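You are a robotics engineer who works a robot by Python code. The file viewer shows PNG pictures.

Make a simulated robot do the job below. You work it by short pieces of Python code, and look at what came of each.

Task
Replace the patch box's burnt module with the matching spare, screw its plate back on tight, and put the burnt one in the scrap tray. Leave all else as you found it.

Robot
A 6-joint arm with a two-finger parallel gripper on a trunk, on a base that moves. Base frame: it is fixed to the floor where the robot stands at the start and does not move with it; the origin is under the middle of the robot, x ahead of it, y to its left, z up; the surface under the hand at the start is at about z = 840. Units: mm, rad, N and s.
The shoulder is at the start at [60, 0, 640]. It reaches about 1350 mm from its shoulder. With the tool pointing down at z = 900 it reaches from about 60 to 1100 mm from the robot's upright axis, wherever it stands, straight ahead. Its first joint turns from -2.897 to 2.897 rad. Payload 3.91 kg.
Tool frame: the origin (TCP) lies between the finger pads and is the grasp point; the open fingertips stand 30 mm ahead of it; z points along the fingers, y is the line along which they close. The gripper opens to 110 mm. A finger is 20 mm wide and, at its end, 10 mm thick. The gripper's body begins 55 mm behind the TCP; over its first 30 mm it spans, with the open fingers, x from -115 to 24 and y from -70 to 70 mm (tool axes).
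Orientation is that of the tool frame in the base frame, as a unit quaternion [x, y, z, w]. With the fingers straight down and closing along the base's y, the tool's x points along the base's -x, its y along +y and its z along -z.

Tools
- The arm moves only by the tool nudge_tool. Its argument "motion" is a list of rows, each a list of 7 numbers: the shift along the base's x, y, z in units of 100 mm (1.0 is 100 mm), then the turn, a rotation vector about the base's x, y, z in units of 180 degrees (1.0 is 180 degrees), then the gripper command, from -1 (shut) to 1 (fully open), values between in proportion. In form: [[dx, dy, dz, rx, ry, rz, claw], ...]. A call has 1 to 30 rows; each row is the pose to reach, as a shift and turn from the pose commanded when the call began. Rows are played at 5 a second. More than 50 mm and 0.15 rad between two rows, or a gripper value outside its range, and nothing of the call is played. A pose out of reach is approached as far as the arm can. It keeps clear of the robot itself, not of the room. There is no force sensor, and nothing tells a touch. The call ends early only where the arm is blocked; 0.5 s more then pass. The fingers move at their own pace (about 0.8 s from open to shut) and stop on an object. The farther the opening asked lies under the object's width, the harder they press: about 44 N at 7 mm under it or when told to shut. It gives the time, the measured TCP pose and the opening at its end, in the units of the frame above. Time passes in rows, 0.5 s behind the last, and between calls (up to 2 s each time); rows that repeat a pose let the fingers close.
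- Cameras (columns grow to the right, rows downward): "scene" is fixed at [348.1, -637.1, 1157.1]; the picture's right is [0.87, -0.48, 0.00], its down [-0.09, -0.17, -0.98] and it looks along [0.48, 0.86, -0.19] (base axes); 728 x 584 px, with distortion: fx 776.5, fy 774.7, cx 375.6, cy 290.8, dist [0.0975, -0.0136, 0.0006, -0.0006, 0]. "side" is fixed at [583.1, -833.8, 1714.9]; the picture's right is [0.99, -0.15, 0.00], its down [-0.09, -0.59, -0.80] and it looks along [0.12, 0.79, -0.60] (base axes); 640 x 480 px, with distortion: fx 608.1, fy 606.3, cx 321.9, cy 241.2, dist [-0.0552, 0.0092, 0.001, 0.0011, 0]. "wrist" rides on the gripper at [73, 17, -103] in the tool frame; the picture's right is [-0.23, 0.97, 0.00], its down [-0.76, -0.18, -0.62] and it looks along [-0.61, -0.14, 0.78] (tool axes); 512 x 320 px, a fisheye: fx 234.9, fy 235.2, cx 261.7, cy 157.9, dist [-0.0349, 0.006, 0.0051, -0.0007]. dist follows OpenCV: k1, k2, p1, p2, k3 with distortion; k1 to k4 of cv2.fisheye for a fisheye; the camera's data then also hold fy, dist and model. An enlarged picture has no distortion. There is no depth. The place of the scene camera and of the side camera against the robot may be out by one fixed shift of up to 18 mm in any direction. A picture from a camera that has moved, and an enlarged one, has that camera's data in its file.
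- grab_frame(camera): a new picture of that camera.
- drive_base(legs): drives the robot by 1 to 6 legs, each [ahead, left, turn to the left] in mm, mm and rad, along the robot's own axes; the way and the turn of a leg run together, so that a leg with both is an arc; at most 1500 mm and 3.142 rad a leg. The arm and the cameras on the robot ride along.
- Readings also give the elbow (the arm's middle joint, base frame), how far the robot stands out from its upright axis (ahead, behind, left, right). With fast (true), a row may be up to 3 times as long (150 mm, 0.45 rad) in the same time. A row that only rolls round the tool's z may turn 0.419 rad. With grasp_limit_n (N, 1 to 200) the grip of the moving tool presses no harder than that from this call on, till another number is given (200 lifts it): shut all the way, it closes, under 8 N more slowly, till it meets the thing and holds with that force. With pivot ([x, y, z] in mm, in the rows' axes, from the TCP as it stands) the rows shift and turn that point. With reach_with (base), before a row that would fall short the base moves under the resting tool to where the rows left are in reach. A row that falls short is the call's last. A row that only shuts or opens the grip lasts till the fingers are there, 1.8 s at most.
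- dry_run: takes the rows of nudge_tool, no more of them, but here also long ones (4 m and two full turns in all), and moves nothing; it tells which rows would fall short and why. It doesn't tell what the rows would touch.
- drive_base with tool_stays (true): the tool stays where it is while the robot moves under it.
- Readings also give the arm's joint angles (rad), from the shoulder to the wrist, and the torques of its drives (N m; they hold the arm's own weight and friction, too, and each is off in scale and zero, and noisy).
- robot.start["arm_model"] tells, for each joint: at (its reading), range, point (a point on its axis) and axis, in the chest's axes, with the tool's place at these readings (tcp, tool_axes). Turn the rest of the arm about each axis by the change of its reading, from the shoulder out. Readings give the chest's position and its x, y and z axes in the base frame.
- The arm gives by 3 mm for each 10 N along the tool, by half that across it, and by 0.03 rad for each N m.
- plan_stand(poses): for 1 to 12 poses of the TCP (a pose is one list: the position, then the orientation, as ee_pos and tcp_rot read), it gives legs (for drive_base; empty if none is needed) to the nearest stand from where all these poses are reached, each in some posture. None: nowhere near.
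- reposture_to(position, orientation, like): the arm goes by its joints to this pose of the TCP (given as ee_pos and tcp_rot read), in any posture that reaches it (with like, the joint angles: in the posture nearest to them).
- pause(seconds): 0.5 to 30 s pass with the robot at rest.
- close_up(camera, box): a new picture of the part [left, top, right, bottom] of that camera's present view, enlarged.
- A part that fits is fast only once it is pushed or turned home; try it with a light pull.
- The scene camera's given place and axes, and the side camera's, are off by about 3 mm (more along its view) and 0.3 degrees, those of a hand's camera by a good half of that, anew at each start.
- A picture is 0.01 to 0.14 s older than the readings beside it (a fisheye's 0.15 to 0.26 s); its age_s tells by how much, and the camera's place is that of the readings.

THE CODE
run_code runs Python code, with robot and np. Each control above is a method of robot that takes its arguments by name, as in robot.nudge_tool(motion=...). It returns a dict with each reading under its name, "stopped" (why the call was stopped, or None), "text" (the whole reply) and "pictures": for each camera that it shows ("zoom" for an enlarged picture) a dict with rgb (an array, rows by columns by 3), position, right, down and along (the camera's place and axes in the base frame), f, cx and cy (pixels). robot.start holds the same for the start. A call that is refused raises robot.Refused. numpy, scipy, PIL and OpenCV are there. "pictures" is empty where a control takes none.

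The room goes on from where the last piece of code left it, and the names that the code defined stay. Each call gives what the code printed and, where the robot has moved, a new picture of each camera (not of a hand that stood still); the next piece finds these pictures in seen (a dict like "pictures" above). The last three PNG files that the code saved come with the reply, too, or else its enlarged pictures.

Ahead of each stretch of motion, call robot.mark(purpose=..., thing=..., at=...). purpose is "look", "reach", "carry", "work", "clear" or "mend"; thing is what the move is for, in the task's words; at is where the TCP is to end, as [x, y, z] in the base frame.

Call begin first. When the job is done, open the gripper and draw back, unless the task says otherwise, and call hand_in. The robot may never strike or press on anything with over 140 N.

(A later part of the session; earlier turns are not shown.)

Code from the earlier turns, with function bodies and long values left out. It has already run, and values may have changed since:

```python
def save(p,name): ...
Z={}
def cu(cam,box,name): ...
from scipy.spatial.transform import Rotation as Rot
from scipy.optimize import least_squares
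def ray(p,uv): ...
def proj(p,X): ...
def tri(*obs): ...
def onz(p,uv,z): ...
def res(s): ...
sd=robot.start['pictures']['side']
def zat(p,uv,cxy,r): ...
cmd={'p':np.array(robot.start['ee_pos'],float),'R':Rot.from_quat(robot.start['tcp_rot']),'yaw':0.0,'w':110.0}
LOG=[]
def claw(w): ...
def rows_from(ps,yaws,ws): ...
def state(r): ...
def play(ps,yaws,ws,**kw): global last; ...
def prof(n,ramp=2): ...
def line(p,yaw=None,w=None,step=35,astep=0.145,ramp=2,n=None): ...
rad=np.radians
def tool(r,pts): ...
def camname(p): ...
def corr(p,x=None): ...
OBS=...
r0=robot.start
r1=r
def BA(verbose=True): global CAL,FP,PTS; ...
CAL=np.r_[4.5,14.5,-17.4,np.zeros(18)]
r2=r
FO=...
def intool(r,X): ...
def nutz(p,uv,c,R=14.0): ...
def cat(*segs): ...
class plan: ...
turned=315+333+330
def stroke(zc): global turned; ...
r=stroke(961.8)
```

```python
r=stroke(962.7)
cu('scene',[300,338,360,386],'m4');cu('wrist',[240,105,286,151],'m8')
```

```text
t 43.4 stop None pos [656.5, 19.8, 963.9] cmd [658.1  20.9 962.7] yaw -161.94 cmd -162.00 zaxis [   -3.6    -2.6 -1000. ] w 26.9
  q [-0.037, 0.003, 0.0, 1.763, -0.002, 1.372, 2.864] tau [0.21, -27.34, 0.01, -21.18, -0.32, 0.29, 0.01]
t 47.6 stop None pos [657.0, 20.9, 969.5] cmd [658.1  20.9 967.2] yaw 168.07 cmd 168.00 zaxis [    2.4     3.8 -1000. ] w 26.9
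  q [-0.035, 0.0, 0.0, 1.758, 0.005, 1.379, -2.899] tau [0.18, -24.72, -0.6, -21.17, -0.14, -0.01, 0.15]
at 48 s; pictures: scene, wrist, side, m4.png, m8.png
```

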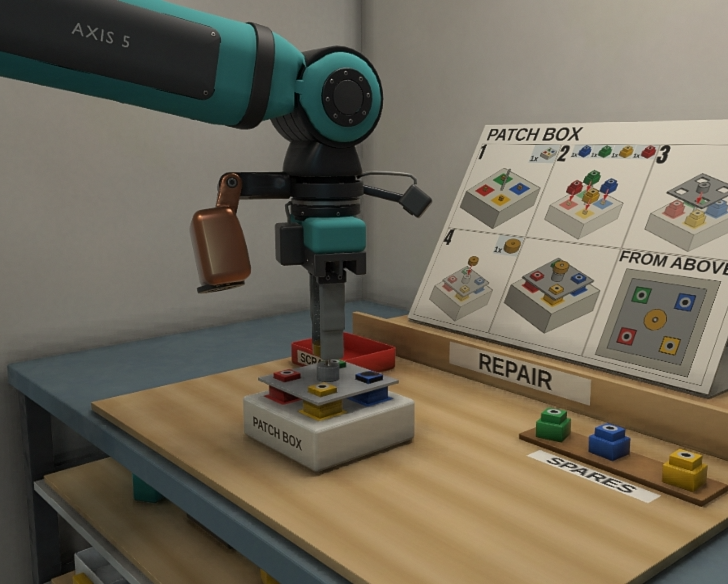

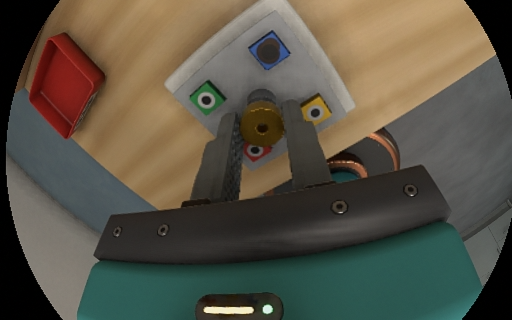

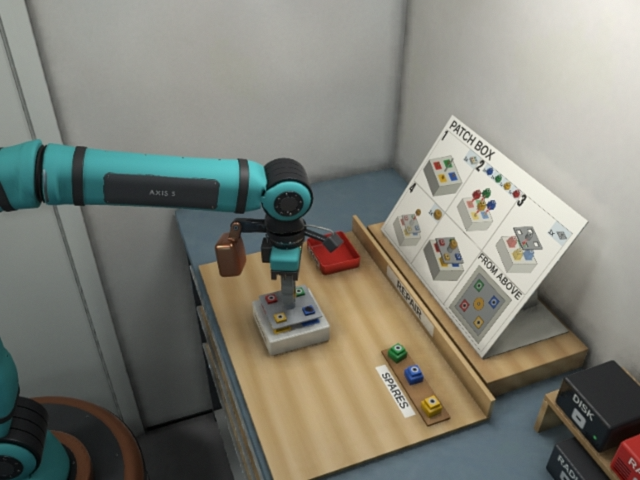

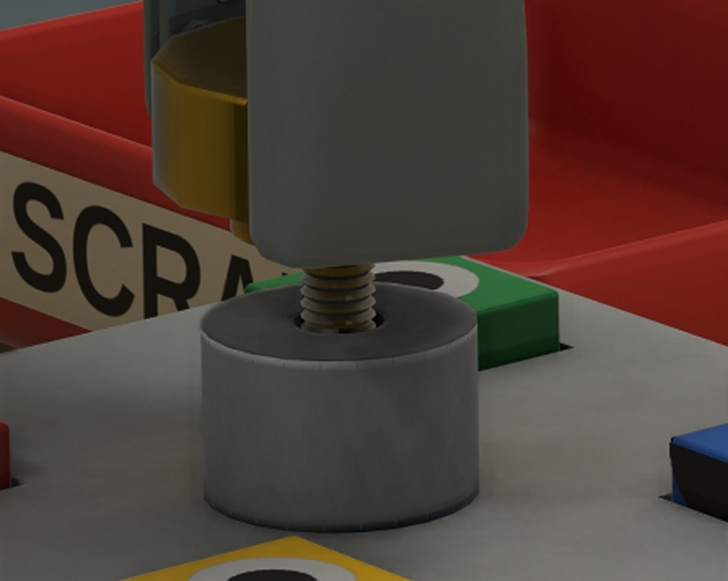

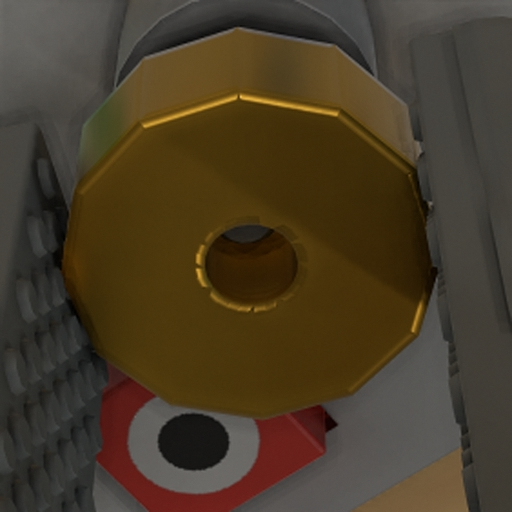

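```python
turned_total=turned
C_=lambda n:corr(Z[n])
for a_,b_ in zip([(58,295),(106,277),(504,425),(461,449)],[(130,178),(177,165),(322,404),(273,419)]):
    print('label',*tri((C_('z4'),a_),(C_('z5'),b_)))
for a_,b_ in [((33,224),(160,97)),((640,441),(380,455)),((723,385),(487,418))]:
    print('spares tray top',*tri((C_('z4'),a_),(C_('z5'),b_)))
c1=np.array([656.8,21.8])
print('nut',[nutz(Z['m4'],uv,c1) for uv in [(170,80),(226,96),(171,205),(228,220)]])
sdc=corr(sd)
for uv in [(199,266),(273,478),(488,416),(300,478)]: print('wood',onz(sdc,uv,854))
X=onz(C_('m8'),(250,262),949.2);print(X,intool(r,X))
```

```text
label [ 798.48 -100.77  853.44] [0.05 0.05]
label [818.01 -97.14 853.33] [0.22 0.22]
label [ 843.42 -212.68  852.88] [0.18 0.18]
label [ 824.48 -216.59  853.02] [0.03 0.03]
spares tray top [818.38 -65.23 857.35] [0.16 0.16]
spares tray top [ 856.18 -240.55  858.05] [0.23 0.23]
spares tray top [ 897.72 -231.14  858.51] [0.09 0.09]
nut [(np.float64(949.1744675148607), np.float64(28.8109154776551)), (np.float64(949.3391674313643), np.float64(27.938275769222514)), (np.float64(939.0466476277865), np.float64(27.74673105225358)), (np.float64(939.4249216507433), np.float64(27.89777664080276))]
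wood [477.11 241.58 854.  ]
wood [ 594.31 -296.72  854.  ]
wood [ 963.66 -235.56  854.  ]
wood [ 635.44 -302.72  854.  ]
[654.81  22.47 949.2 ] [-2.5 -1.  20.3]
at 48 s; pictures: none, as the robot has not moved
```

```python
def path(wps,yaw=None,w=None,step=28,astep=0.14,r=25,slow0=5,slow1=4,acc=7,yspan=(0,1),wspan=(0,1)):
    """rounded polyline from the commanded pose through wps; speed ramps from slow0 to slow1 mm a row"""
    Pn=[cmd['p']]+[np.array(p,float) for p in wps];pts=[Pn[0]]
    rr=r if hasattr(r,'__len__') else [r]*len(Pn)
    for i in range(1,len(Pn)-1):
        a,b,c=Pn[i-1],Pn[i],Pn[i+1];la,lc=np.linalg.norm(a-b),np.linalg.norm(c-b)
        d0=min(rr[i-1],la*(0.5 if i>1 else 0.9));d1=min(rr[i-1],lc*(0.5 if i<len(Pn)-2 else 0.9))
        s,e=b+(a-b)/la*d0,b+(c-b)/lc*d1
        pts+=[(1-t)**2*s+2*t*(1-t)*b+t*t*e for t in np.linspace(0,1,15)]
    pts.append(Pn[-1]);pts=np.array(pts);L=np.r_[0,np.cumsum(np.linalg.norm(np.diff(pts,axis=0),axis=1)+1e-9)]
    yaw=cmd['yaw'] if yaw is None else yaw;w=cmd['w'] if w is None else w
    dy=abs(yaw-cmd['yaw'])
    if dy>1e-6: step=min(step,astep*L[-1]*(yspan[1]-yspan[0])/dy)
    for n in range(1,60):
        v=np.array([min(step,slow0+acc*i,slow1+acc*(n-1-i)) for i in range(n)])
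        if v.sum()>=L[-1]: break
    s=np.cumsum(v)/v.sum()
    ps=[np.array([np.interp(t*L[-1],L,pts[:,k]) for k in range(3)]) for t in s]
    f=lambda t,sp:np.clip((t-sp[0])/(sp[1]-sp[0]),0,1)
    return ps,[cmd['yaw']+f(t,yspan)*(yaw-cmd['yaw']) for t in s],[cmd['w']+f(t,wspan)*(w-cmd['w']) for t in s]
NUTSPOT=np.array([750.,-125.])
p=cmd['p']
a=path([[p[0],p[1],1000],[*NUTSPOT,985],[*NUTSPOT,885.5]],yaw=rad(145),r=[16,45],yspan=(0.1,0.8))
print(np.array(a[0]),robot.dry_run(motion=rows_from(*a))['text'])
robot.mark(purpose='carry',thing='thumb nut of the plate',at=[*NUTSPOT,886.5])
r=play(*a)
def around(cam,X,half,name):
    p=corr(robot.start['pictures'][cam]);u,v=proj(p,X);h=half*(0.8 if cam=='scene' else 0.75)
    return cu(cam,[int(u-half),int(v-h),int(u+half),int(v+h)],name)
around('scene',[*NUTSPOT,865],35,'a1');around('side',[*NUTSPOT,865],24,'a2');cu('wrist',[230,95,296,161],'a3')
```

```text
[[ 658.1    20.9   972.12]
 [ 658.1    20.9   983.93]
 [ 663.03   13.07  998.27]
 [ 676.61   -8.49  996.98]
 [ 691.24  -31.72  994.59]
 [ 705.87  -54.94  992.2 ]
 [ 720.5   -78.17  989.81]
 [ 734.96 -101.13  985.51]
 [ 746.3  -119.12  968.92]
 [ 749.95 -124.92  942.57]
 [ 750.   -125.    917.97]
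 [ 750.   -125.    900.26]
 [ 750.   -125.    889.44]
 [ 750.   -125.    885.5 ]] every row is in reach
t 50.8 stop None pos [749.5, -125.0, 885.8] cmd [ 750.  -125.   885.5] yaw 144.98 cmd 145.00 zaxis [   -0.7     4.4 -1000. ] w 26.9
  q [0.182, 0.192, 0.0, 1.681, 0.005, 1.265, -2.712] tau [-0.02, -35.91, -0.61, -20.1, 0.05, -0.05, 0.26]
at 51 s; pictures: scene, wrist, side, a1.png, a2.png, a3.png
```

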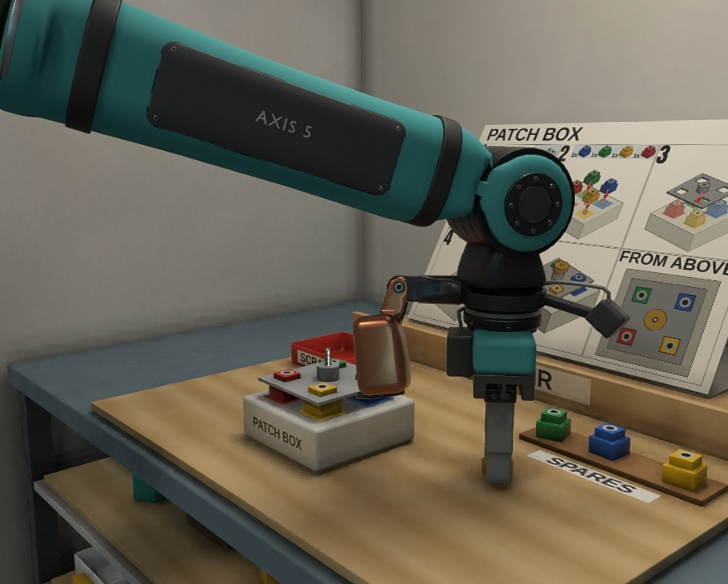

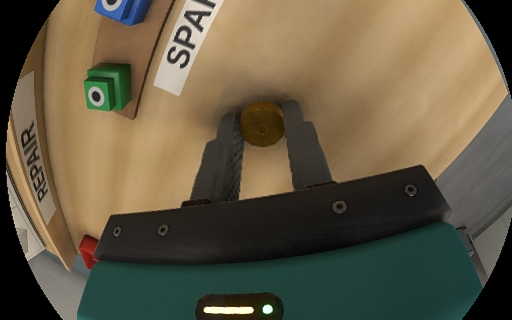

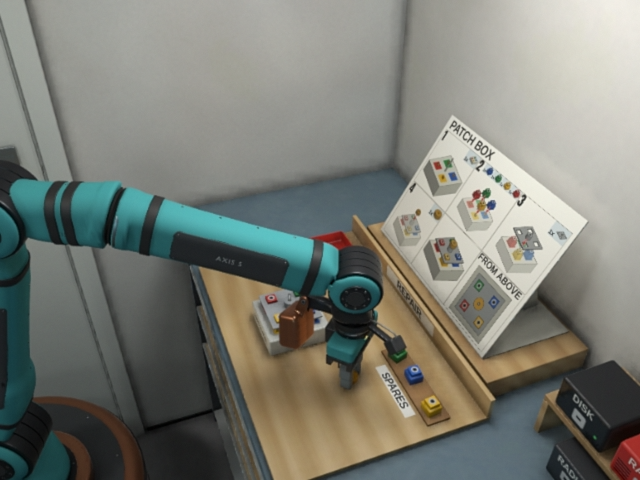

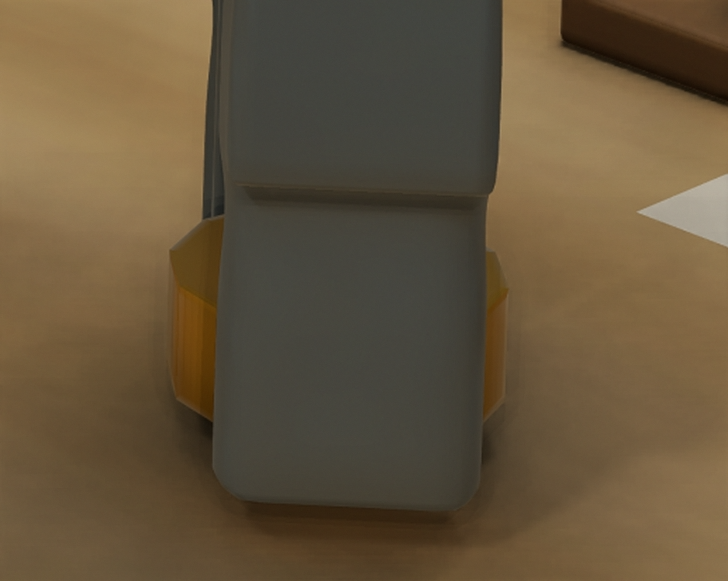

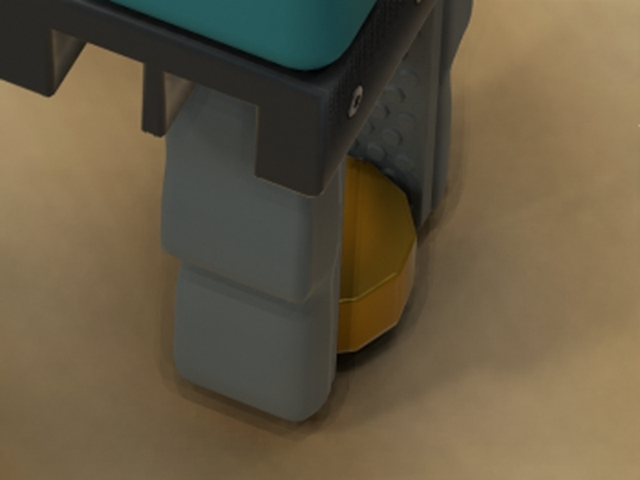

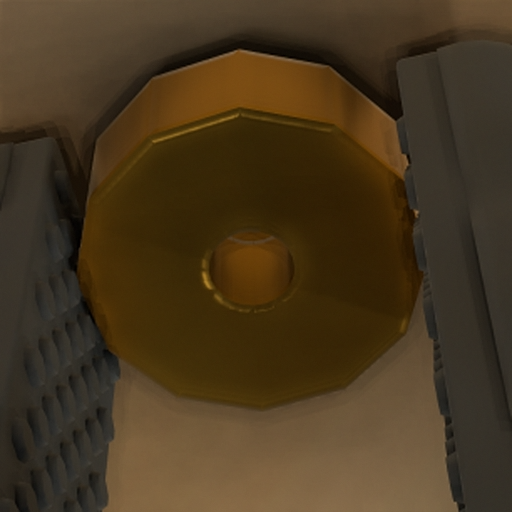

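```python
rn=r
cN=tool(r,(-1.3,0,20))[:2]
print([nutz(Z['a2'],uv,cN) for uv in [(354,299),(397,272),(352,350),(396,323)]],[nutz(Z['a1'],uv,cN) for uv in [(178,283),(176,400)]])
cu('scene',[300,338,360,386],'a4');cu('side',[262,277,322,322],'a5')
```

```text
[(np.float64(869.3654788407571), np.float64(8.557780006700398)), (np.float64(870.6197865029654), np.float64(6.68384486236851)), (np.float64(859.0175671933206), np.float64(8.901005535994713)), (np.float64(859.9796144583033), np.float64(8.270781750300188))] [(np.float64(865.4714855960709), np.float64(23.04102889854704)), (np.float64(855.1746983994676), np.float64(23.524889640920236))]
at 51 s; pictures: a4.png, a5.png
```

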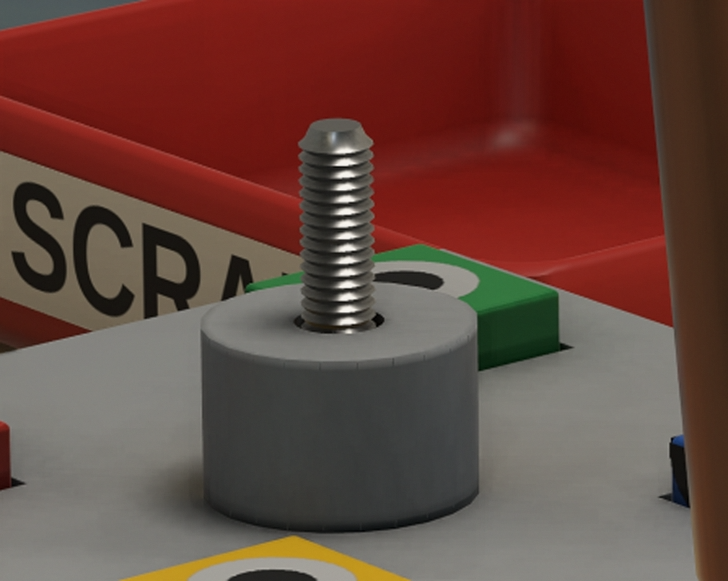

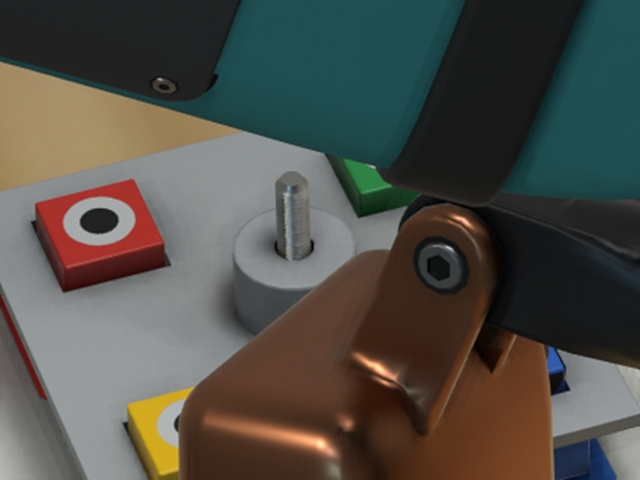

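```python
X,e=tri((C_('a4'),(335,126)),(C_('a5'),(291,178)));print('stud',X,e);STUD=X[:2]
robot.mark(purpose='clear',thing='thumb nut of the plate',at=[*NUTSPOT,886])
r=plan().grip(42).run()
cu('wrist',[220,85,306,171],'a3')
robot.mark(purpose='reach',thing='plate',at=[*STUD,946])
p=cmd['p'];tg=STUD+[0.9,-0.5]
a=path([[p[0],p[1],990],[*tg,1000],[*tg,945]],yaw=rad(102),w=38,r=[50,22],yspan=(0.15,0.85),wspan=(0.2,0.8))
print(np.array(a[0]))
r=play(*a)
cu('scene',[280,325,380,405],'k4');cu('side',[262,277,322,322],'k5');cu('wrist',[190,50,340,200],'k6')
```

```text
stud [656.81  22.19 943.57] [0.07 0.07]
t 51.4 stop None pos [749.5, -124.9, 885.5] cmd [ 750.  -125.   885.5] yaw 144.98 cmd 145.00 zaxis [   -0.7     4.4 -1000. ] w 41.5
  q [0.182, 0.194, 0.0, 1.681, 0.005, 1.265, -2.712] tau [0.13, -34.99, -0.52, -20.03, -0.09, 0.15, 0.15]
[[ 750.   -125.    890.35]
 [ 750.   -125.    901.99]
 [ 750.   -125.    920.43]
 [ 749.89 -124.82  945.65]
 [ 746.01 -118.65  971.52]
 [ 735.04 -101.22  988.42]
 [ 720.87  -78.7   993.16]
 [ 706.43  -55.75  994.72]
 [ 691.99  -32.79  996.29]
 [ 677.55   -9.83  997.85]
 [ 663.2    12.97  997.18]
 [ 657.71   21.69  977.02]
 [ 657.71   21.69  959.55]
 [ 657.71   21.69  948.88]
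 [ 657.71   21.69  945.  ]]
t 55.0 stop None pos [654.5, 21.8, 945.2] cmd [657.71  21.69 945.  ] yaw 102.18 cmd 102.00 zaxis [    3.1    -2.5 -1000. ] w 37.6
  q [-0.037, 0.003, 0.0, 1.796, -0.003, 1.337, -1.745] tau [0.05, -25.08, 0.04, -20.13, 0.07, 0.11, 0.11]
at 55 s; pictures: scene, wrist, side, k4.png, k5.png, k6.png
```

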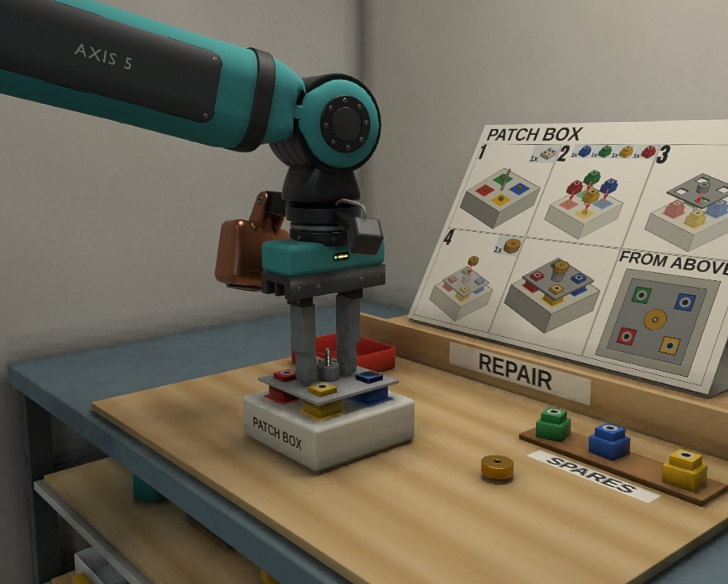

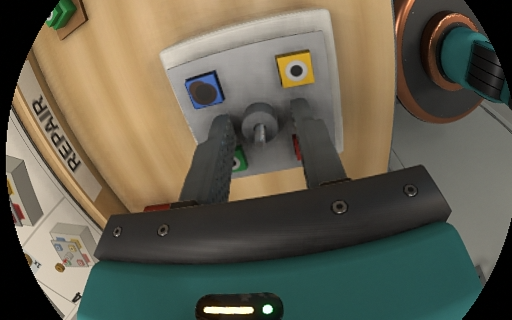

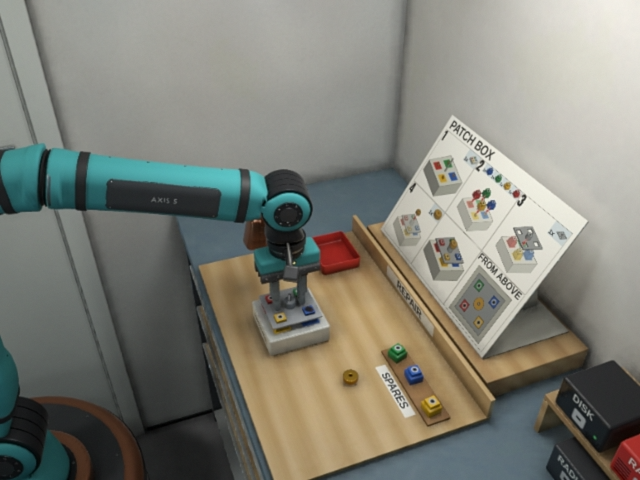

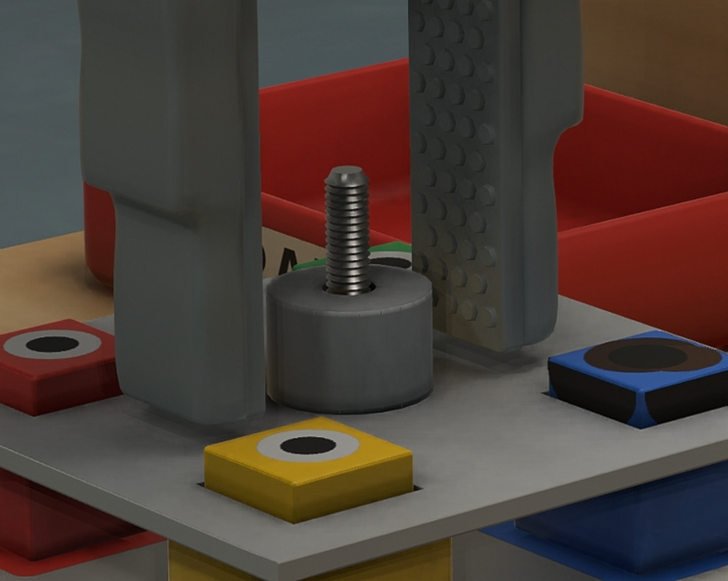

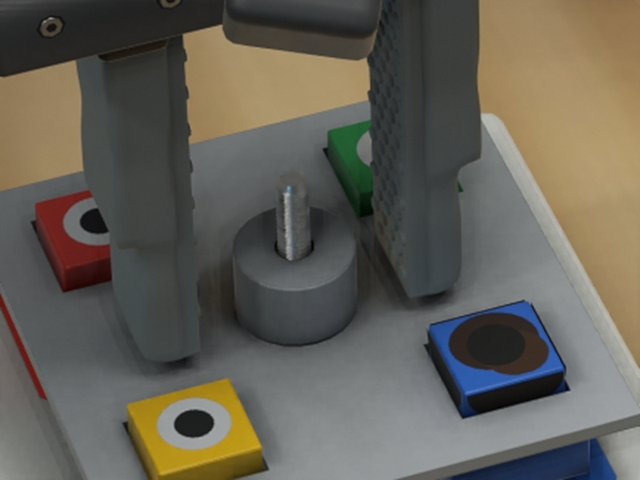

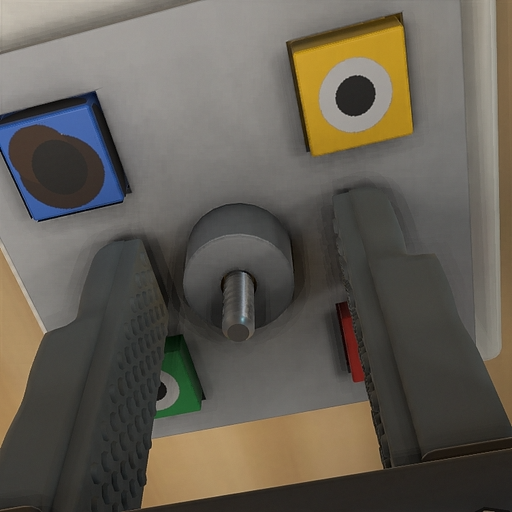

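```python
r3=r
OBS['tip2']=[('a4',(335,126)),('a5',(291,178)),('k4',(346,169)),('k6',(237,333))]
OBS['yel2']=[('k4',(308,445)),('k5',(194,423)),('k6',(356,95))]
FO+=[(r3,1,1,'k4',(266,413)),(r3,1,-1,'k4',(505,350)),(r3,1,1,'k5',(199,353)),(r3,1,-1,'k5',(409,298)),(r3,1,-1,'k6',(141,240)),(r3,-1,-1,'k6',(168,315)),(r3,1,1,'k6',(333,196))]
def fres(fs):
    for rr,sx,sy,n,uv in fs:
        p=C_(n);T=tool(rr,(sx*(10+FP[0]),sy*(rr['gripper_width']/2+FP[1]),30+FP[2]));print(n,sx,sy,(uv-proj(p,T))*((T-p['position'])@p['along'])/p['f'])
fres(FO[-7:])
print('stud in tool (wrist)',intool(r3,onz(C_('k6'),(237,333),943.6)),'fixed',intool(r3,np.r_[STUD,943.6]))
around('scene',[*NUTSPOT,860],30,'a1');around('side',[*NUTSPOT,860],20,'a2')
```

```text
k4 1 1 [ 1.07 -1.35]
k4 1 -1 [ 0.98 -1.42]
k5 1 1 [ 0.8  -0.93]
k5 1 -1 [ 0.54 -1.03]
k6 1 -1 [-1.19  0.23]
k6 -1 -1 [-1.34  0.13]
k6 1 1 [-1.   -0.14]
stud in tool (wrist) [ 1.31 -2.64  1.61] fixed [ 0.1  -2.34  1.61]
at 55 s; pictures: a1.png, a2.png
```

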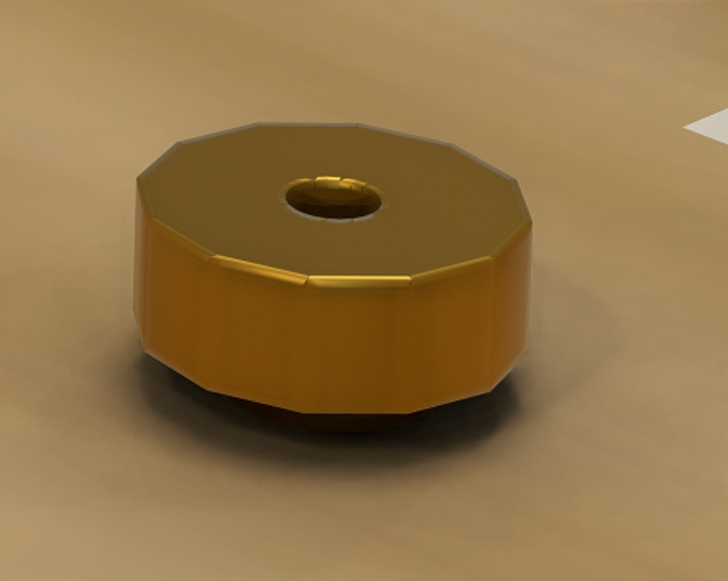

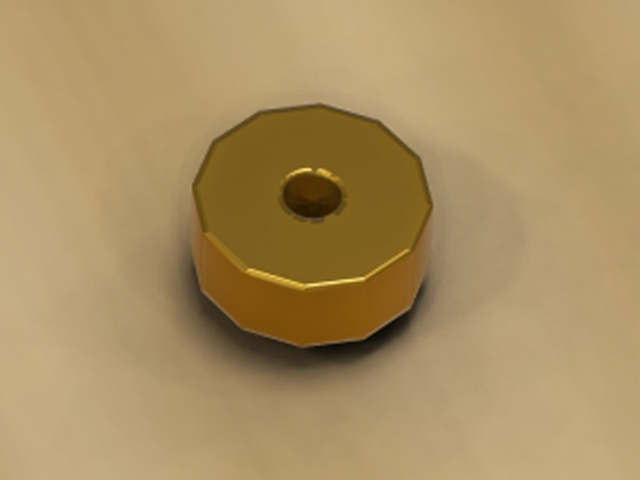

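```python
def cu(cam,box,name):
    rr=robot.close_up(camera=cam,box=box);p=rr['pictures']['zoom'];p['rd']=rr;save(p,name+'.png');Z[name]=p;return p
cu('wrist',[190,50,340,200],'k6b');state(Z['k6b']['rd'])
print(Z['k6']['position'],Z['k6b']['position'],intool(Z['k6b']['rd'],Z['k6b']['position']),intool(r3,Z['k6']['position']),intool(r2,Z['k3']['position']),intool(r1,Z['h3']['position']),intool(r0,Z['z8']['position']))
print(tri((C_('a1'),(334,198)),(C_('a2'),(313,194))))
```

```text
Traceback (most recent call last):
  File "code28", line 4, in <module>
    cu('wrist',[190,50,340,200],'k6b');state(Z['k6b']['rd'])
                                       ~~~~~^^^^^^^^^^^^^^^^
  File "code8", line 8, in state
    R=Rot.from_quat(r['tcp_rot']);M=R.as_matrix()
                    ~^^^^^^^^^^^
KeyError: 'tcp_rot'
at 55 s; pictures: k6b.png
```

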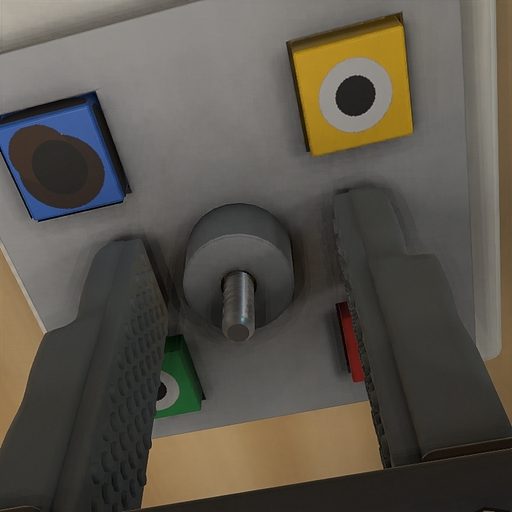

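```python
print(Z['k6b']['rd'].keys())
for rr,n in [(r3,'k6'),(r3,'k6b'),(r2,'k3'),(r1,'h3'),(r0,'z8'),(rn,'a3')]:
    Ri=Rot.from_quat(rr['tcp_rot']).inv();p=Z[n]
    print(n,intool(rr,p['position']),Ri.apply(p['along'])*1000,Ri.apply(p['right'])*1000)
for rr in LOG[-8:]:
    p=rr['pictures'].get('wrist')
    if p: print(intool(rr,p['position']))
print(tri((C_('a1'),(334,198)),(C_('a2'),(313,194))))
g=robot.grab_frame(camera='wrist');print(g.keys(),g['text'])
```

```text
dict_keys(['stopped', 'text', '3.01 times; it has an f, cx and cy of its own', 'pictures'])
k6 [  73.13   15.04 -104.11] [-606.53 -139.77  782.67] [-227.27  973.87   -2.15]
k6b [  73.13   15.04 -104.11] [-606.53 -139.77  782.67] [-227.27  973.87   -2.15]
k3 [  71.38   16.72 -104.27] [-605.06 -142.1   783.28] [-228.46  973.56    0.08]
h3 [  72.81   15.91 -102.53] [-606.52 -142.88  782.01] [-228.77  973.47    0.59]
z8 [  72.2   18.4 -102.3] [-606.5 -141.8  782.3] [-226.9  973.9    0.7]
a3 [  70.99   17.96 -102.78] [-606.92 -142.31  781.85] [-226.77  974.02    1.38]
(array([ 747.99, -123.01,  866.85]), array([0.05, 0.05]))
dict_keys(['stopped', 'text', 'taken', 'pictures']) taken
at 55 s; pictures: none, as the robot has not moved
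```

```python
M_POS=np.array([72.6,16.8,-103.0])
_al=np.array([-606.3,-141.8,782.4]);_al/=np.linalg.norm(_al);_ri=np.array([-227.6,973.8,0.0]);_ri-=_al*(_ri@_al);_ri/=np.linalg.norm(_ri)
M_B=np.array([_ri,np.cross(_al,_ri),_al]).T
def wcam(p,pos=np.zeros(3),R=Rot.identity(),x=None):
    x=CAL if x is None else x
    q=dict(p);B=M_B@Rot.from_rotvec(x[18:21]/1000).as_matrix()
    q['position']=pos+R.apply(M_POS+M_B@x[15:18]);q['right'],q['down'],q['along']=(R.as_matrix()@B).T
    return q
def pose0(rr,p=None):
    """mean of the two readings of the tool's pose"""
    R=Rot.from_quat(rr['tcp_rot']);pos=np.array(rr['ee_pos'],float)
    p=rr['pictures'].get('wrist') if p is None else p
    if p is None: return pos,R
    R2=Rot.from_matrix(np.array([p['right'],p['down'],p['along']]).T@M_B.T)
    Rm=Rot.from_rotvec((R2*R.inv()).as_rotvec()/2)*R
    return (pos+p['position']-Rm.apply(M_POS))/2,Rm
STOPS={'r0':r0,'r1':r1,'r2':r2,'r3':r3,'rn':rn}
PICSTOP={'z8':'r0','g1':'r0','g2':'r0','h3':'r1','h4':'r1','h5':'r1','h6':'r1','k1':'r2','k2':'r2','k3':'r2','k4':'r3','k5':'r3','k6':'r3','a3':'rn'}
OBS['nutp']=[('a1',(334,198)),('a2',(313,194))]
FO=[f[1:] if len(f)==5 else f for f in FO]
def BA(verbose=False):
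    global CAL,PTS,FP,POSE
    names=list(OBS);st=list(STOPS);P0={k:pose0(STOPS[k]) for k in st};ns=len(st)
    def cam(n,x,poses):
        if camname(Z[n])=='wrist': return wcam(Z[n],*poses[PICSTOP[n]],x)
        return corr(Z[n],x)
    X0=[tri(*[(cam(n,CAL,P0),uv) for n,uv in OBS[k]])[0] for k in names]
    def unpack(v):
        d=v[24:24+6*ns].reshape(-1,6)
        return v[:21],v[21:24],d,{k:(P0[k][0]+d[i,:3],Rot.from_rotvec(d[i,3:]/1000)*P0[k][1]) for i,k in enumerate(st)},v[24+6*ns:].reshape(-1,3)
    def f(v,show=False):
        x,fp,d,poses,X=unpack(v);out=[];cache={}
        def add(n,Xw,uv,sig,lab):
            if n not in cache: cache[n]=cam(n,x,poses)
            p=cache[n];dep=(Xw-p['position'])@p['along'];e=(proj(p,Xw)-uv)*dep/p['f']
            s=np.hypot(sig,1.0*dep/p['f']);out.extend(e/s)
            if show and np.abs(e/s).max()>1.5: print(lab,n,e)
        for k,Xw in zip(names,X):
            for n,uv in OBS[k]: add(n,Xw,uv,0.1,k)
        for sx,sy,n,uv in FO:
            k=PICSTOP[n];pos,R=poses[k]
            add(n,pos+R.apply([sx*(10+fp[0]),sy*(STOPS[k]['gripper_width']/2+fp[1]),30+fp[2]]),uv,0.3,'finger')
        out+=list(x[0:3]/12)+list(x[3:6]/2.5)+list(x[6:9]/4)+list(x[9:12]/2.5)+list(x[12:15]/4)+list(x[15:18]/1.5)+list(x[18:21]/2.5)+list(fp/0.7)+list(d[:,:3].ravel()/0.5)+list(d[:,3:].ravel()/1.0)
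        return np.array(out)
    s=least_squares(f,np.r_[CAL,np.zeros(3+6*ns),np.ravel(X0)])
    CAL,FP,d,POSE,X=unpack(s.x);PTS=dict(zip(names,X));f(s.x,True)
    print('cost',s.cost,'n',len(s.fun));print(CAL.reshape(-1,3).tolist().__repr__() if False else CAL,FP)
    for i,k in enumerate(st): print(k,POSE[k][0],d[i])
    if verbose:
        for k in names: print(k,PTS[k])
BA(True)
def it(k,X): return POSE[k][1].inv().apply(X-POSE[k][0])
print('stud in tool',it('r3',PTS['tip2']))
```

```text
c_red z3 [-0.29  0.64]
finger h6 [ 0.14 -1.11]
cost 39.453962930700065 n 236
[ 6.08  7.96 -9.78  0.42  2.44 -2.82 -5.23 -5.67  1.11 -0.16 -2.09  2.39 -2.12 -1.17 -3.45 -0.17 -0.51  2.61 -1.73 -2.07  2.88] [-0.3   0.98 -0.54]
r0 [ 586.7   -94.21 1071.78] [-0.01  0.09  0.13  0.06 -0.23 -0.08]
r1 [654.18  20.1  990.62] [-0.02  0.2  -0.78  0.43  0.32 -0.31]
r2 [657.17  22.   961.01] [-0.63 -0.3   0.01 -0.1   0.04 -0.09]
r3 [655.15  21.8  945.86] [ 0.65 -0.    0.66 -0.05 -0.17  0.06]
rn [ 749.5 -125.   885.8] [-0.  0.  0.  0. -0. -0.]
red [624.    42.39 918.32]
yel [636.12 -12.19 918.41]
grn [678.71  54.44 918.06]
tip [657.52  21.16 942.82]
c_red [600.37  56.84 913.23]
c_yel [621.22 -35.4  912.48]
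c_blue [714.48 -15.45 912.38]
c_grn [693.96  77.72 912.77]
sg [843.59 -86.34 881.64]
sb [ 859.86 -141.7   881.57]
sy [ 870.33 -213.65  881.73]
tip2 [656.79  22.06 942.77]
yel2 [635.29 -11.64 918.39]
nutp [ 748.38 -123.98  865.65]
stud in tool [ 0.08 -1.66  3.1 ]
at 55 s; pictures: none, as the robot has not moved
```

```python
robot.mark(purpose='reach',thing='plate',at=[656.8,22.1,946])
r=plan().go(cmd['p']+[1.3,0.3,0],w=30,n=1).grip(0).run();r4=r
cu('wrist',[170,40,350,200],'p1');cu('scene',[250,335,410,440],'p1s')
robot.mark(purpose='carry',thing='plate',at=[656.8,22.1,992])
a=path([cmd['p']+[0,0,47]],step=9,slow0=3,acc=3,slow1=6)
r=play(*a);r5=r
cu('scene',[240,290,420,434],'p2');cu('side',[245,260,345,335],'p3');cu('wrist',[170,40,350,200],'p4')
```

```text
t 55.7 stop None pos [656.4, 22.5, 946.2] cmd [659.01  21.99 945.  ] yaw 102.18 cmd 102.00 zaxis [    0.3    -2.8 -1000. ] w 20.8
  q [-0.038, 0.007, 0.0, 1.792, -0.003, 1.339, -1.745] tau [0.54, -24.17, 0.02, -21.32, 0.05, -0.07, 0.1]
t 57.6 stop None pos [657.8, 23.4, 994.3] cmd [659.01  21.99 992.  ] yaw 102.18 cmd 102.00 zaxis [    0.3    -2.8 -1000. ] w 20.8
  q [-0.038, 0.0, 0.0, 1.714, -0.003, 1.424, -1.745] tau [0.51, -24.98, -0.66, -20.69, 0.13, 0.11, 0.0]
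at 58 s; pictures: scene, wrist, side, p2.png, p3.png, p4.png
```

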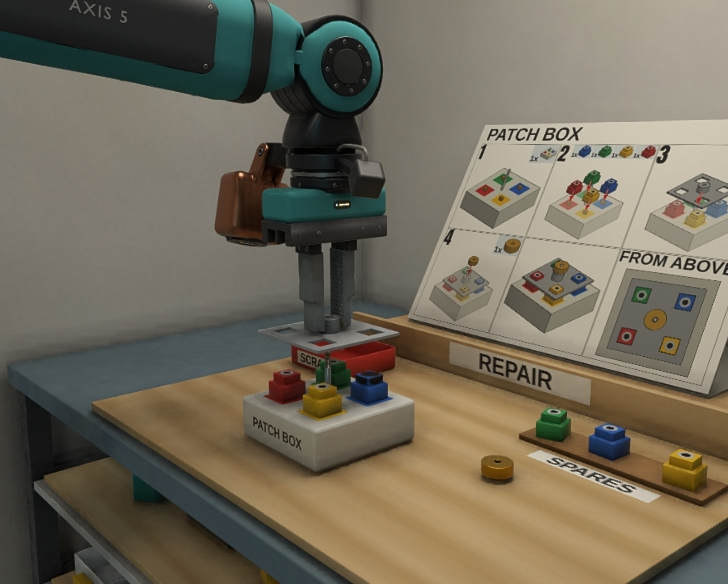

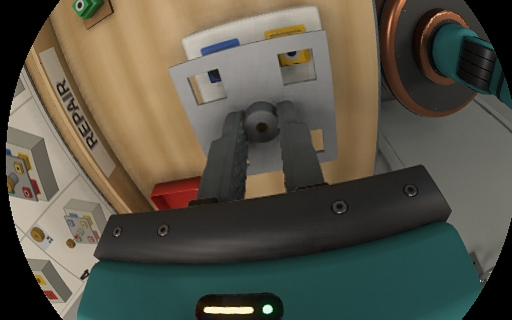

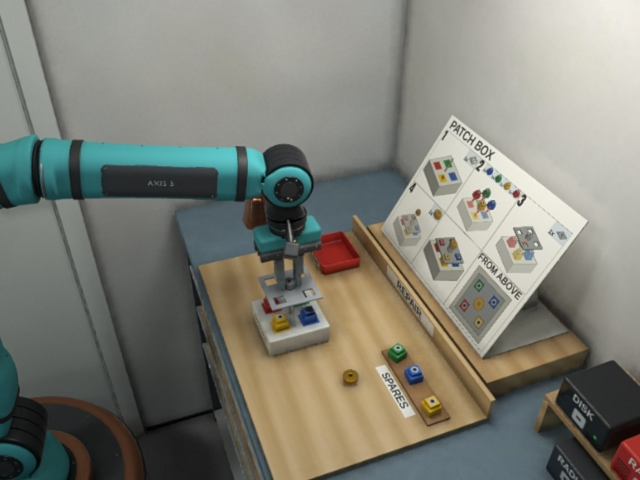

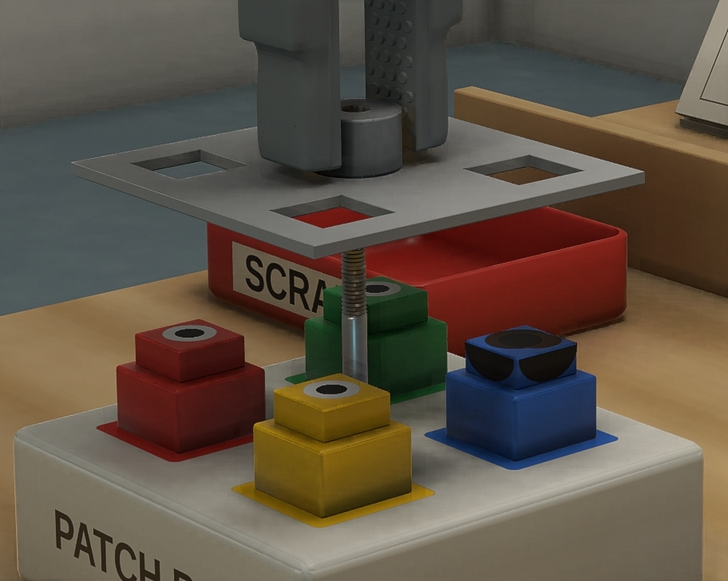

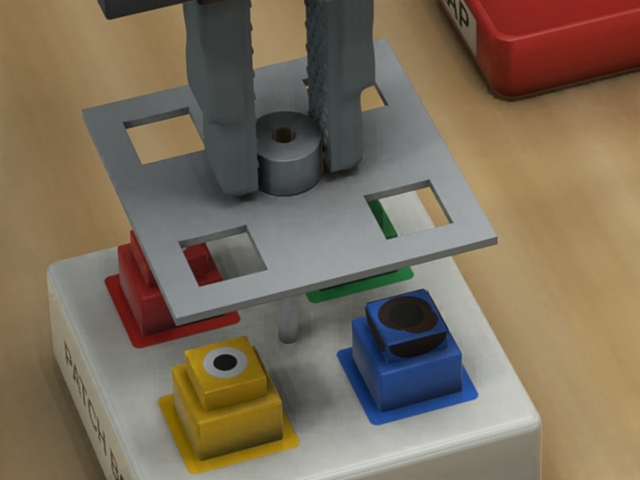

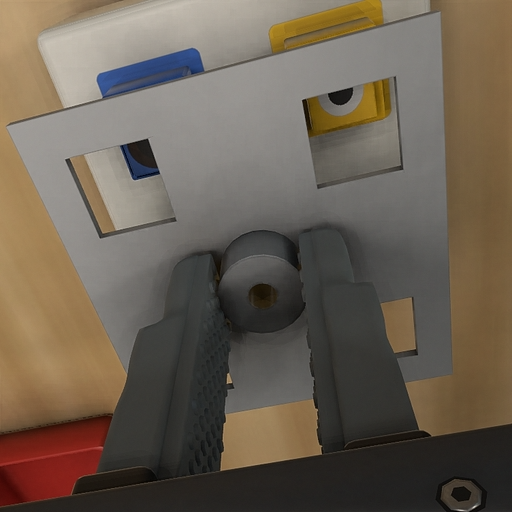

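```python
PLSPOT=np.array([648.,-150.])
robot.mark(purpose='carry',thing='plate',at=[*PLSPOT,888])
a=path([[*PLSPOT,992],[*PLSPOT,887.3]],r=[45],slow1=3,acc=6)
print(np.array(a[0]))
r=play(*a);r6=r
around('scene',[*PLSPOT,865],110,'q1');around('side',[*PLSPOT,865],50,'q2')
cu('scene',[335,355,415,419],'b3')
```

```text
[[ 658.71   17.2   992.  ]
 [ 658.03    6.67  992.  ]
 [ 656.99   -9.61  992.  ]
 [ 655.58  -31.64  992.  ]
 [ 653.86  -58.45  992.  ]
 [ 652.15  -85.27  992.  ]
 [ 650.43 -112.07  991.68]
 [ 648.85 -136.79  982.48]
 [ 648.06 -149.02  959.22]
 [ 648.   -150.    933.36]
 [ 648.   -150.    913.21]
 [ 648.   -150.    898.82]
 [ 648.   -150.    890.18]
 [ 648.   -150.    887.3 ]]
t 60.9 stop None pos [647.3, -149.0, 888.0] cmd [ 648.  -150.   887.3] yaw 102.18 cmd 102.00 zaxis [    0.3    -2.8 -1000. ] w 20.8
  q [0.248, 0.04, 0.0, 1.862, -0.003, 1.234, -2.032] tau [-0.04, -26.52, -0.37, -20.17, 0.04, 0.0, 0.1]
Traceback (most recent call last):
  File "code32", line 7, in <module>
    around('scene',[*PLSPOT,865],110,'q1');around('side',[*PLSPOT,865],50,'q2')
    ~~~~~~^^^^^^^^^^^^^^^^^^^^^^^^^^^^^^^^
  File "code24", line 30, in around
    return cu(cam,[int(u-half),int(v-h),int(u+half),int(v+h)],name)
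  File "code28", line 3, in cu
    rr=robot.close_up(camera=cam,box=box);p=rr['pictures']['zoom'];p['rd']=rr;save(p,name+'.png');Z[name]=p;return p
Refused: 588 is not a number from 0 to 584
at 61 s; pictures: scene, wrist, side
```

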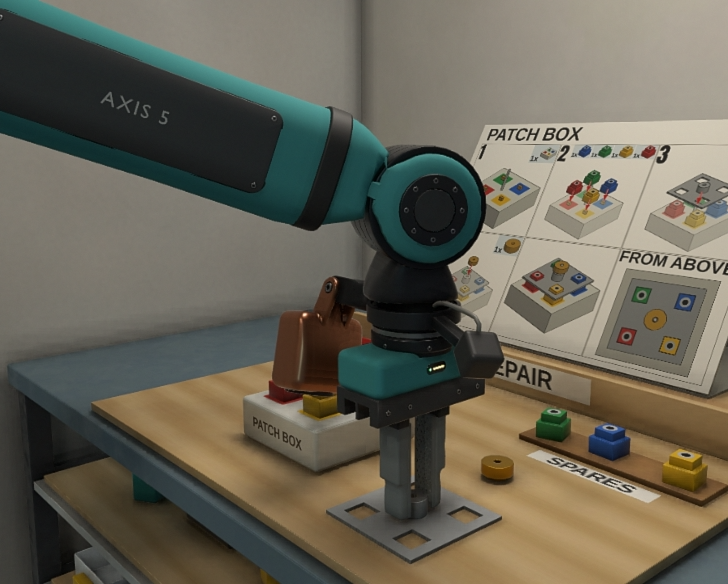

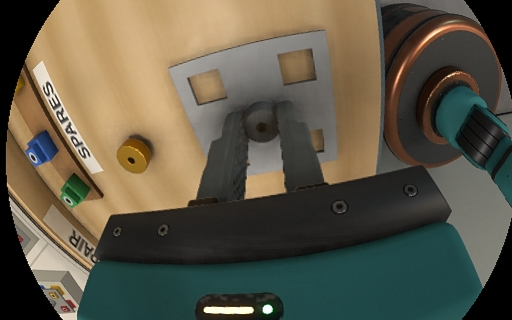

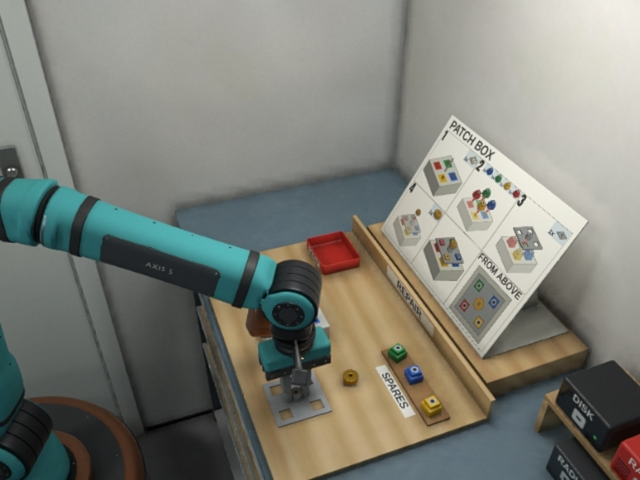

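```python
def around(cam,X,half,name):
    p=corr(robot.start['pictures'][cam]);u,v=proj(p,X);h=half*(0.8 if cam=='scene' else 0.75)
    H,W=p['rgb'].shape[:2];u=np.clip(u,half,W-half);v=np.clip(v,h,H-h)
    return cu(cam,[int(u-half),int(v-h),int(u+half),int(v+h)],name)
around('scene',[*PLSPOT,865],100,'q1');around('side',[*PLSPOT,860],45,'q2');cu('wrist',[170,40,350,200],'q3')
for k,a_,b_ in [('top c',(520,340),(405,315)),('top -x-y',(519,357),(386,345)),('top +x-y',(576,342),(447,329)),('top -x+y',(466,340),(366,303)),('sh -x-y',(520,398),(377,376)),('sh +x-y',(597,376),(462,355)),('bot -x-y',(520,462),(379,412)),('bot +x-y',(596,441),(463,390)),
   ('Y sh -x-y',(325,457),(196,424)),('Y sh +x-y',(412,428),(283,402)),('Y bot -x-y',(325,518),(200,459)),('Y c',(333,389),(226,362)),
   ('pl yel',(314,245),(175,318)),('pl blue',(644,170),(497,238)),('pl red',(71,162),(82,110))]:
    print(k,*tri((C_('p2'),a_),(C_('p3'),b_)))
```

```text
top c [689.64   0.56 918.1 ] [0.08 0.08]
top -x-y [682.52 -11.95 918.65] [0.24 0.24]
top +x-y [701.    -6.58 917.74] [0.1 0.1]
top -x+y [678.93   7.68 917.78] [0.09 0.09]
sh -x-y [679.5  -17.05 910.98] [0.77 0.77]
sh +x-y [704.98  -9.66 909.58] [0.12 0.12]
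bot -x-y [680.01 -15.89 895.02] [0.81 0.81]
bot +x-y [705.74  -7.44 892.74] [0.13 0.13]
Y sh -x-y [625.53 -27.01 909.18] [0.74 0.74]
Y sh +x-y [650.7  -20.99 909.29] [0.18 0.18]
Y bot -x-y [625.84 -26.46 894.6 ] [0.4 0.4]
Y c [635.48 -11.54 918.3 ] [0.01 0.01]
pl yel [620.7  -35.15 959.91] [0.13 0.13]
pl blue [714.35 -15.36 959.93] [0.18 0.18]
pl red [600.73  58.87 959.48] [0.06 0.06]
at 61 s; pictures: q1.png, q2.png, q3.png
```

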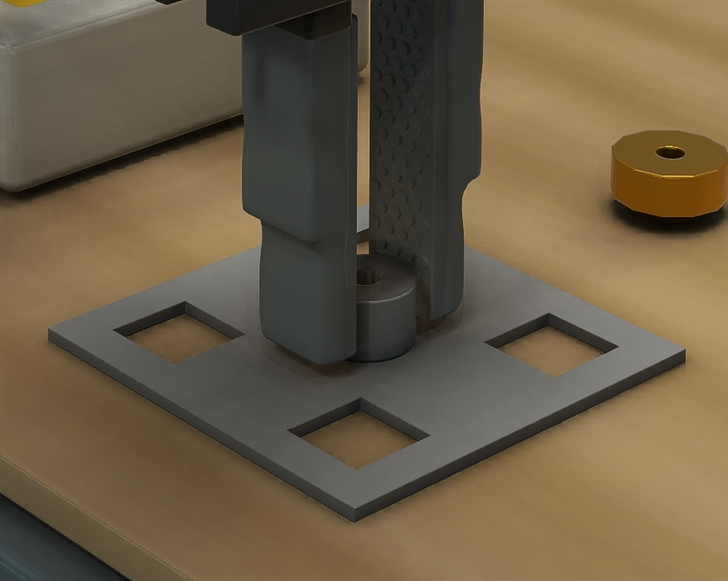

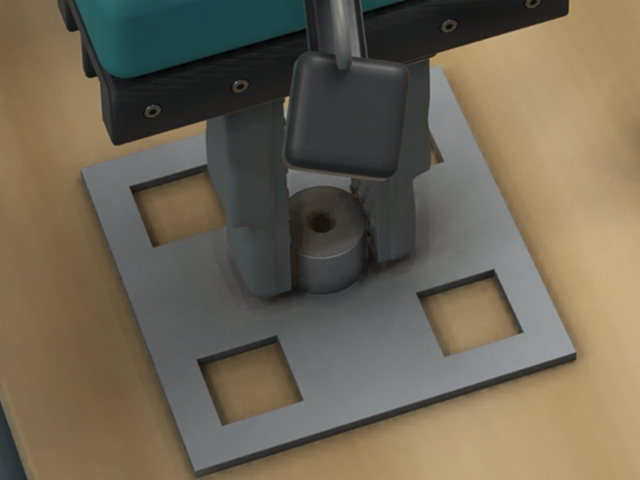

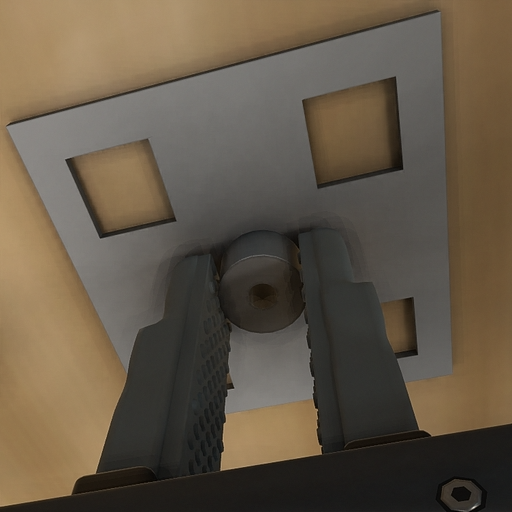

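```python
for k,a_,b_ in [('yel',(355,509),(196,470)),('blue',(685,349),(576,353)),('red',(48,329),(81,169))]:
    print(k,*tri((C_('q1'),a_),(C_('q2'),b_)))
BLUE=np.array([689.5,0.3])
robot.mark(purpose='clear',thing='plate',at=[*PLSPOT,888])
r=plan().grip(40).run()
robot.mark(purpose='reach',thing='burnt blue module',at=[*BLUE,926.5])
p=cmd['p'];tg=BLUE+[1.3,-0.5]
a=path([[p[0],p[1],975],[*tg,985],[*tg,925.7]],r=[45,22])
print(np.array(a[0]))
r=play(*a);r7=r
around('scene',[*BLUE,908],45,'u1');around('side',[*BLUE,908],28,'u2');cu('wrist',[200,60,330,190],'u3')
```

```text
yel [ 611.19 -206.62  854.58] [0.08 0.08]
blue [ 704.66 -186.99  854.85] [0.22 0.22]
red [ 590.76 -113.3   854.62] [0.19 0.19]
t 61.4 stop None pos [647.2, -149.1, 887.7] cmd [ 648.  -150.   887.3] yaw 102.18 cmd 102.00 zaxis [    3.8     4.7 -1000. ] w 39.5
  q [0.251, 0.04, 0.0, 1.864, 0.005, 1.232, -2.039] tau [-0.31, -27.98, -1.01, -20.24, 0.06, -0.15, 0.12]
[[ 648.   -150.    892.13]
 [ 648.   -150.    903.74]
 [ 648.   -150.    922.1 ]
 [ 648.55 -148.07  947.08]
 [ 652.58 -133.95  969.12]
 [ 659.55 -109.56  977.59]
 [ 666.97  -83.6   979.43]
 [ 674.39  -57.62  981.17]
 [ 681.82  -31.65  982.9 ]
 [ 689.03   -6.41  979.92]
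 [ 690.8    -0.2   957.6 ]
 [ 690.8    -0.2   940.2 ]
 [ 690.8    -0.2   929.57]
 [ 690.8    -0.2   925.7 ]]
t 64.8 stop None pos [689.6, -0.2, 927.2] cmd [690.8  -0.2 925.7] yaw 102.18 cmd 102.00 zaxis [    2.5     3.1 -1000. ] w 39.5
  q [0.0, 0.065, 0.0, 1.761, 0.002, 1.311, -1.784] tau [1.18, -29.52, -0.74, -20.58, 0.25, 0.02, 0.08]
at 65 s; pictures: scene, wrist, side, u1.png, u2.png, u3.png
```

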